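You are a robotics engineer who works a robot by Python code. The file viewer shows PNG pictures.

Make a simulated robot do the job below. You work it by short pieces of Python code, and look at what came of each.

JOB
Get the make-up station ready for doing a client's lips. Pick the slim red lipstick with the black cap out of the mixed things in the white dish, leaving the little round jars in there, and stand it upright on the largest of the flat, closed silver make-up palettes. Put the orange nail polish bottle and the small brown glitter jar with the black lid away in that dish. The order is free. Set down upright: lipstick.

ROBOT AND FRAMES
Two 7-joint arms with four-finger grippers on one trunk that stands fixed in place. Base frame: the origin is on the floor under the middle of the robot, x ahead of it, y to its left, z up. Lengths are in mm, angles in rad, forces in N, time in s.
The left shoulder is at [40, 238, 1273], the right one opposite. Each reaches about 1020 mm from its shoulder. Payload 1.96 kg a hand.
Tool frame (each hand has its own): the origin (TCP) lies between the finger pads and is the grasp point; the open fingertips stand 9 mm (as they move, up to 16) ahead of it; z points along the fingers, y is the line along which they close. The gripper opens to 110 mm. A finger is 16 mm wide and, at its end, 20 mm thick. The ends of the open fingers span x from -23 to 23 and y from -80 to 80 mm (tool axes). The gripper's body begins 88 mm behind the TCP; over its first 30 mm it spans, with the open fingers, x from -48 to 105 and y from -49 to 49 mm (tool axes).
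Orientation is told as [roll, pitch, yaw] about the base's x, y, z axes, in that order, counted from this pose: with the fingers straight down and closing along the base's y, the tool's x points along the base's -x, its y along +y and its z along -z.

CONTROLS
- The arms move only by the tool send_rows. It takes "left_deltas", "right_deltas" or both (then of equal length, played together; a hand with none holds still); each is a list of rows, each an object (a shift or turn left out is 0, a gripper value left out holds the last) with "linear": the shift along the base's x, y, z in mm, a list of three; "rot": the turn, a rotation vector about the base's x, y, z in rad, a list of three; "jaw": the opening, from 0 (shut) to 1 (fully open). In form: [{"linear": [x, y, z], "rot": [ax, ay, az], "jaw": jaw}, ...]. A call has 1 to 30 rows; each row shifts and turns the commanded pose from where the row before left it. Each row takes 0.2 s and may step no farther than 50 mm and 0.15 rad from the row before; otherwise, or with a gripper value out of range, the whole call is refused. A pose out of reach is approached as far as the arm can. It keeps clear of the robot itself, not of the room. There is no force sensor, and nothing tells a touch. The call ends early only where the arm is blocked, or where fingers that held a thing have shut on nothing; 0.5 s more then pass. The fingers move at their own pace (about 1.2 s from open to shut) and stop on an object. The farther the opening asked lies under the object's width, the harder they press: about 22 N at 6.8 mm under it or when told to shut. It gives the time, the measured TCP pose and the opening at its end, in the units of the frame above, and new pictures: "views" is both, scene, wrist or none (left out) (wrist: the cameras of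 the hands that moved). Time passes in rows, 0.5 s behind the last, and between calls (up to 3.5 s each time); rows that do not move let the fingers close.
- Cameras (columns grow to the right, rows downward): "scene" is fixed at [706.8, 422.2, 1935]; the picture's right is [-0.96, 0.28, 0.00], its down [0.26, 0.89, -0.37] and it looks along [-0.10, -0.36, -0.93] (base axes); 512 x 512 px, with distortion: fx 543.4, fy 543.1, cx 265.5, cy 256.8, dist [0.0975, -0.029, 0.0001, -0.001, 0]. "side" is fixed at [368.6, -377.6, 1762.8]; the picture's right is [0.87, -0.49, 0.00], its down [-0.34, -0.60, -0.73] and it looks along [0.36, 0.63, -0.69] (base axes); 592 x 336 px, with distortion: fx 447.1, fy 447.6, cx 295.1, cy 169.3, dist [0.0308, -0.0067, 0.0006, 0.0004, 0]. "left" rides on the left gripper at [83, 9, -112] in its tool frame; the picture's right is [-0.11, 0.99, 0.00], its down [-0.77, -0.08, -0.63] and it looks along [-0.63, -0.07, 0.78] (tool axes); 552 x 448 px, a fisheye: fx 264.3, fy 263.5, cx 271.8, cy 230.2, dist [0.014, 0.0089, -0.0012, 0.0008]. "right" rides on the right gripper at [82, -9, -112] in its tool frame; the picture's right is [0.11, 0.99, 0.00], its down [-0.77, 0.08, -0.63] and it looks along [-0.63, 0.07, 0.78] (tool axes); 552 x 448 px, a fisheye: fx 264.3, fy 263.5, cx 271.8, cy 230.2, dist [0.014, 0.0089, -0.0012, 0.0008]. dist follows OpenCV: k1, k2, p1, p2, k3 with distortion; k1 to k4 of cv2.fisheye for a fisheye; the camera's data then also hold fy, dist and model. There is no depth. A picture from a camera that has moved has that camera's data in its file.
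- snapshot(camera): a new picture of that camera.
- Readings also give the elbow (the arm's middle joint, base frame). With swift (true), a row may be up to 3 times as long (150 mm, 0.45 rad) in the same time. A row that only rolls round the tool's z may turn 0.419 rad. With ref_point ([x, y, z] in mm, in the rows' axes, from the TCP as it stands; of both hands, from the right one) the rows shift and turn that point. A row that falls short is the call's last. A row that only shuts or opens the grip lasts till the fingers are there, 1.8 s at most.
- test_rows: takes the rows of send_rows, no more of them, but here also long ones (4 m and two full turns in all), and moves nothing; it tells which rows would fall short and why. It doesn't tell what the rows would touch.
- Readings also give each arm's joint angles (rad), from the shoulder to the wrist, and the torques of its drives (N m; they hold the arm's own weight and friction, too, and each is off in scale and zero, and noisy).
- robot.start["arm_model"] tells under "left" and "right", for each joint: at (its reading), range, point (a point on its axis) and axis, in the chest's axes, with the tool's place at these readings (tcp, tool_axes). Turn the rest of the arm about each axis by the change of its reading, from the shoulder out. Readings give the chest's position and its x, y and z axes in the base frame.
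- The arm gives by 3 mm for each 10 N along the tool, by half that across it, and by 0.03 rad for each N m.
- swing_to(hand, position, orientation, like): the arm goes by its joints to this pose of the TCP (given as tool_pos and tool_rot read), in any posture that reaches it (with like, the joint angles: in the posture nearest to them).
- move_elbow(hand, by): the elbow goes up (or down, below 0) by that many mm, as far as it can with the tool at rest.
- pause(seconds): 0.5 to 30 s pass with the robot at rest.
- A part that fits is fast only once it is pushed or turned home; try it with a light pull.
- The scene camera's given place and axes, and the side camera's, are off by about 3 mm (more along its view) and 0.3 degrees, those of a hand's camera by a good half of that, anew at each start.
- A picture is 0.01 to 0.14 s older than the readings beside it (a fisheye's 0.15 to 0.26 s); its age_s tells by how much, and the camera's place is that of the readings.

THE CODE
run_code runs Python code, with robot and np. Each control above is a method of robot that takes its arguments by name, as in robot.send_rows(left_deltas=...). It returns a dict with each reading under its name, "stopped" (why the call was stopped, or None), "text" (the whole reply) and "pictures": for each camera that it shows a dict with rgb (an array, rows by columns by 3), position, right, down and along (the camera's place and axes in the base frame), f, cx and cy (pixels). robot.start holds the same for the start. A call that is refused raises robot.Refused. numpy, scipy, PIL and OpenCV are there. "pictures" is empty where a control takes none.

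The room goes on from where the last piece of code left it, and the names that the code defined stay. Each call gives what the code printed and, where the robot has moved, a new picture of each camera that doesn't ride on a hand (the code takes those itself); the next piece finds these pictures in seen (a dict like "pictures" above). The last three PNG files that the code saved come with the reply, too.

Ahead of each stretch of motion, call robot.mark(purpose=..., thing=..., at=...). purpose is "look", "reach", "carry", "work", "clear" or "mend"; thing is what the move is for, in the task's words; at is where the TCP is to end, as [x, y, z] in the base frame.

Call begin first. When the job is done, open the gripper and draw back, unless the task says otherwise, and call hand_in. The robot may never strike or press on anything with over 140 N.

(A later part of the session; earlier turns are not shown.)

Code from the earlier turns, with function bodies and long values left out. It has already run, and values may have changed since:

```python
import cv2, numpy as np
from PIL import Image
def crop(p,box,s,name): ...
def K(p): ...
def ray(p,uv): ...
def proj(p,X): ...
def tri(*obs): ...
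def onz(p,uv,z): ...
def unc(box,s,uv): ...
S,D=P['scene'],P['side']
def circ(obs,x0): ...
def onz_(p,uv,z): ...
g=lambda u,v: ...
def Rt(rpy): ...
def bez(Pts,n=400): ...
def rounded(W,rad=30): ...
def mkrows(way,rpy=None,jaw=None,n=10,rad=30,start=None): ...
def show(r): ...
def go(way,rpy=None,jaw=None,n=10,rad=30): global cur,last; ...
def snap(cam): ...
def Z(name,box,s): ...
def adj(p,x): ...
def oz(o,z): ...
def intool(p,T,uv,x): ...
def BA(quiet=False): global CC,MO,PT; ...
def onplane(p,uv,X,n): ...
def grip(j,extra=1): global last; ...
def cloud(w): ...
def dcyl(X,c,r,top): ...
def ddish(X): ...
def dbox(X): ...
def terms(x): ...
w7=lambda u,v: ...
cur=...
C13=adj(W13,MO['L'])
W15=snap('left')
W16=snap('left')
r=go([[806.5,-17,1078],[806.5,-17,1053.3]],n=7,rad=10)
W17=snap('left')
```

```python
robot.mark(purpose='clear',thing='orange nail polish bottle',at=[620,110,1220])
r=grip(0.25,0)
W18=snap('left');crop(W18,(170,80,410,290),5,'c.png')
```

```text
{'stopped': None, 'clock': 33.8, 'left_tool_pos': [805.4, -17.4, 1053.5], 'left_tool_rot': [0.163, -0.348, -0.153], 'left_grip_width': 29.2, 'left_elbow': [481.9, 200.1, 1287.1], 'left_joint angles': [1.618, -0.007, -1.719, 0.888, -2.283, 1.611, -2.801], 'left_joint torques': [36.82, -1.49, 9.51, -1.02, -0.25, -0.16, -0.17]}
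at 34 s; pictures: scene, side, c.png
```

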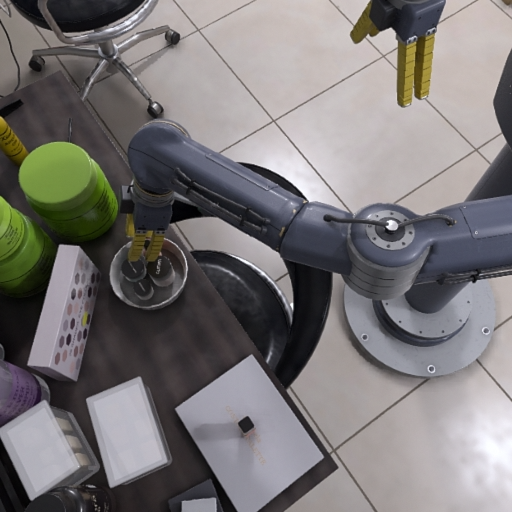

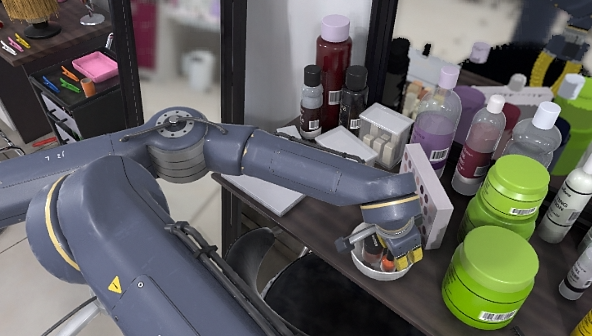

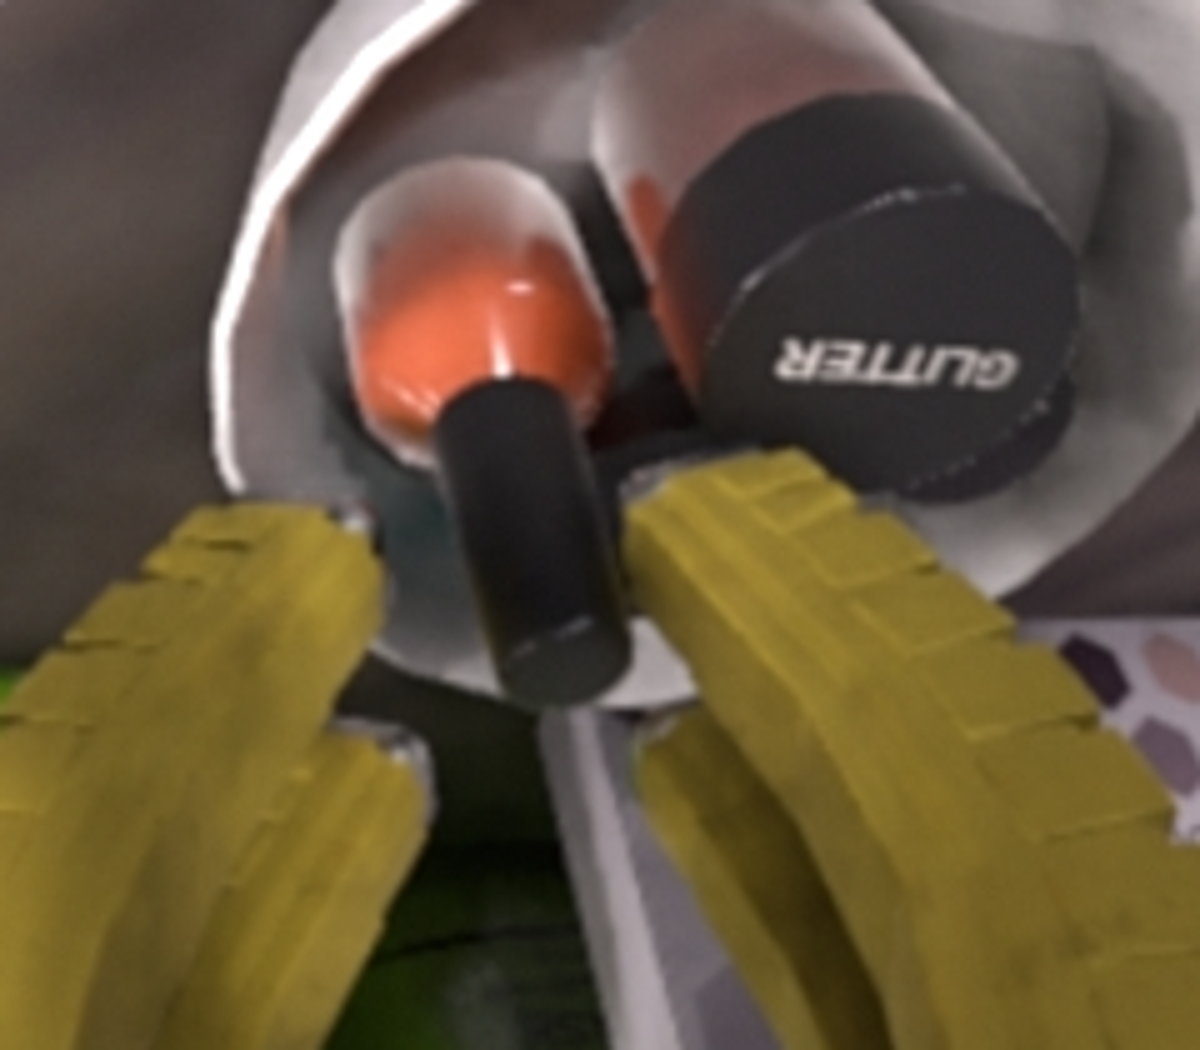

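```python
rows,new=mkrows([[806,-12,1125],[590,120,1225]],[0,-.15,.1],None,12,40)
for q in rows[4:]: q['jaw']=1.0
r=robot.send_rows(left_deltas=rows);cur=new;show(r)
Sf,Df=snap('scene'),snap('side')
crop(Sf,(90,215,300,470),4,'a.png');crop(Df,(210,120,440,295),5,'b.png')
dS=np.abs(cv2.GaussianBlur(Sf['rgb'].astype(np.float32),(3,3),0)-cv2.GaussianBlur(S['rgb'].astype(np.float32),(3,3),0))
Image.fromarray(np.clip(dS*3,0,255).astype(np.uint8)).save('c.png')
```

```text
{'stopped': None, 'clock': 36.6, 'left_tool_pos': [589.9, 118.7, 1225.3], 'left_tool_rot': [-0.003, -0.154, 0.097], 'left_grip_width': 109.7, 'left_elbow': [415.7, 431.7, 1404.4], 'left_joint angles': [1.904, 0.52, -1.573, 1.756, -2.073, 2.012, -2.473], 'left_joint torques': [29.37, -3.35, 12.5, -3.12, -0.07, -0.02, -0.26]}
at 37 s; pictures: scene, side, a.png, b.png, c.png
```

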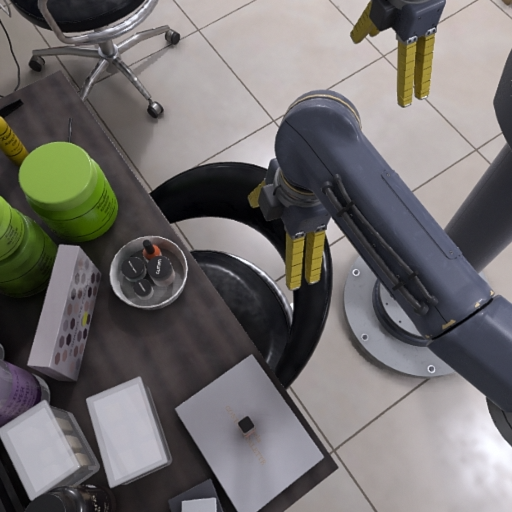

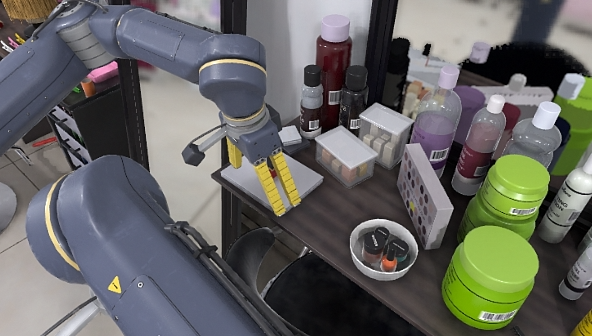

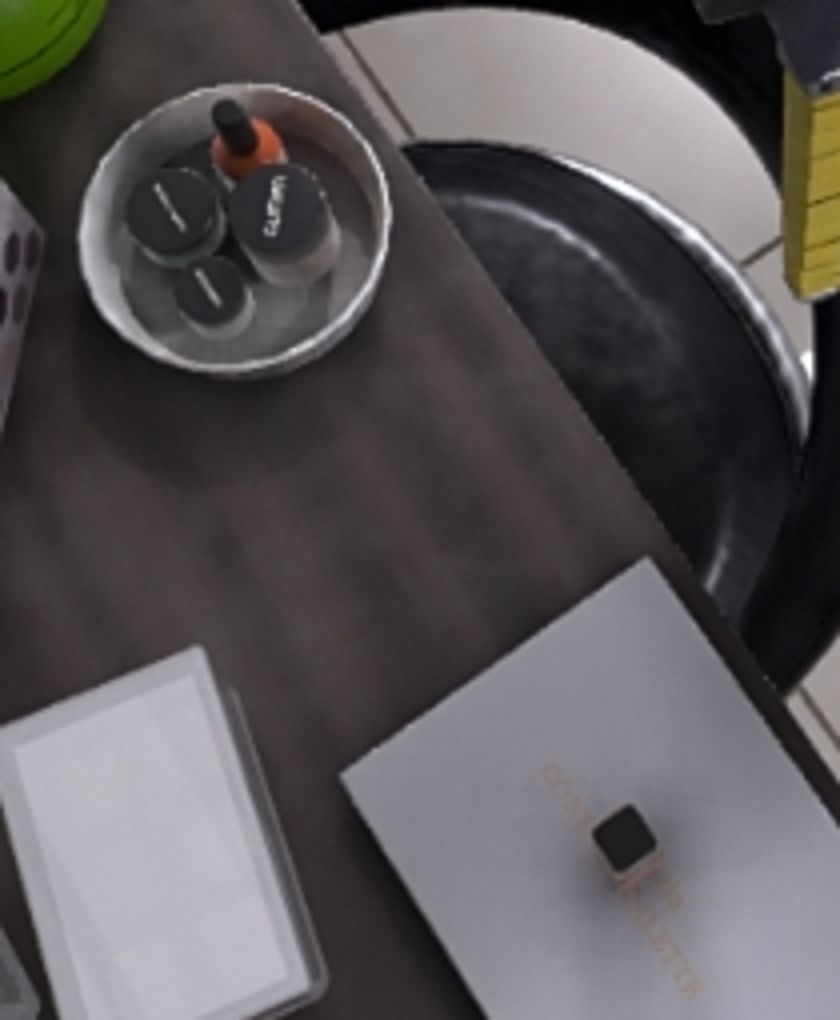

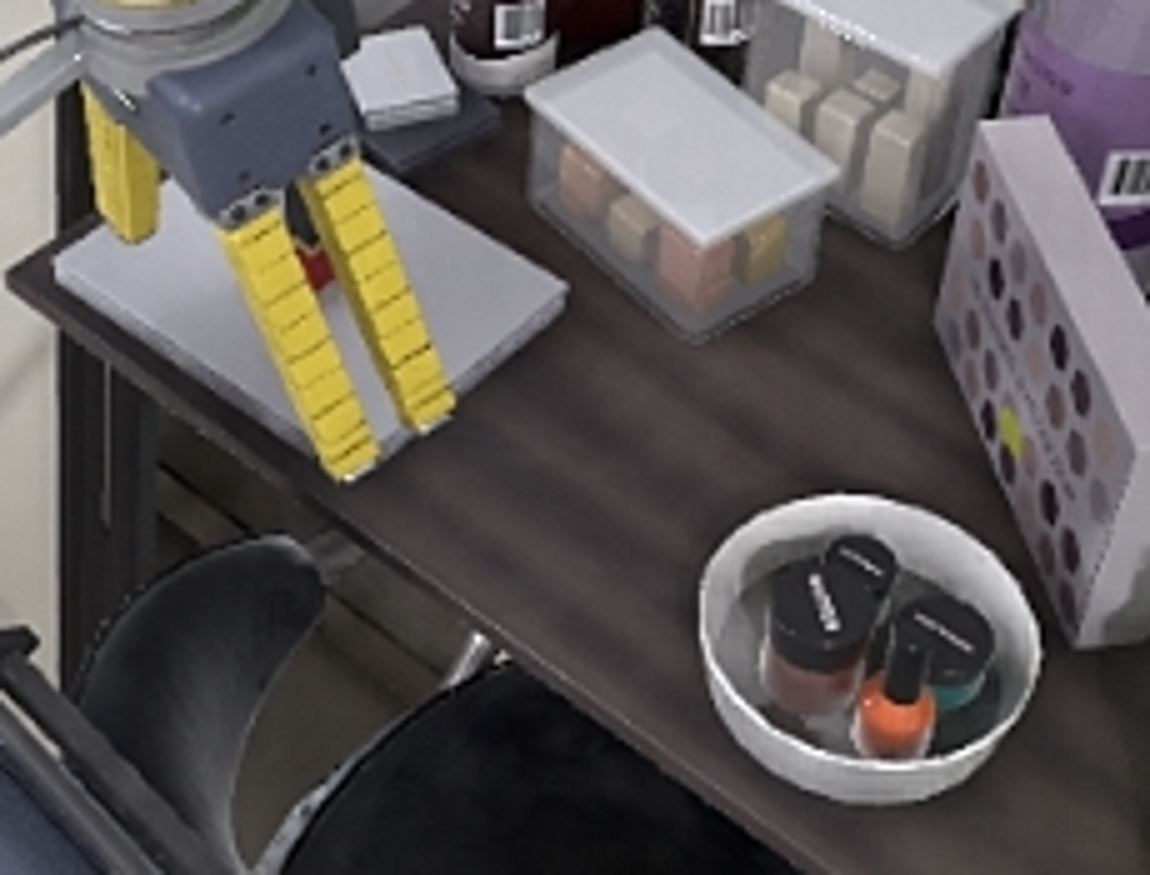

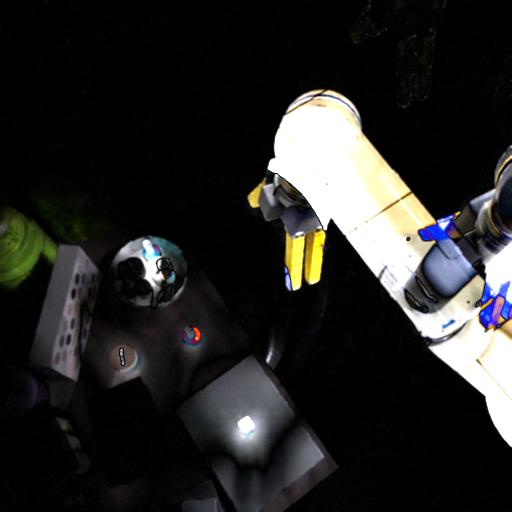

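Request:
hand_in()

```text
Handed in.
```

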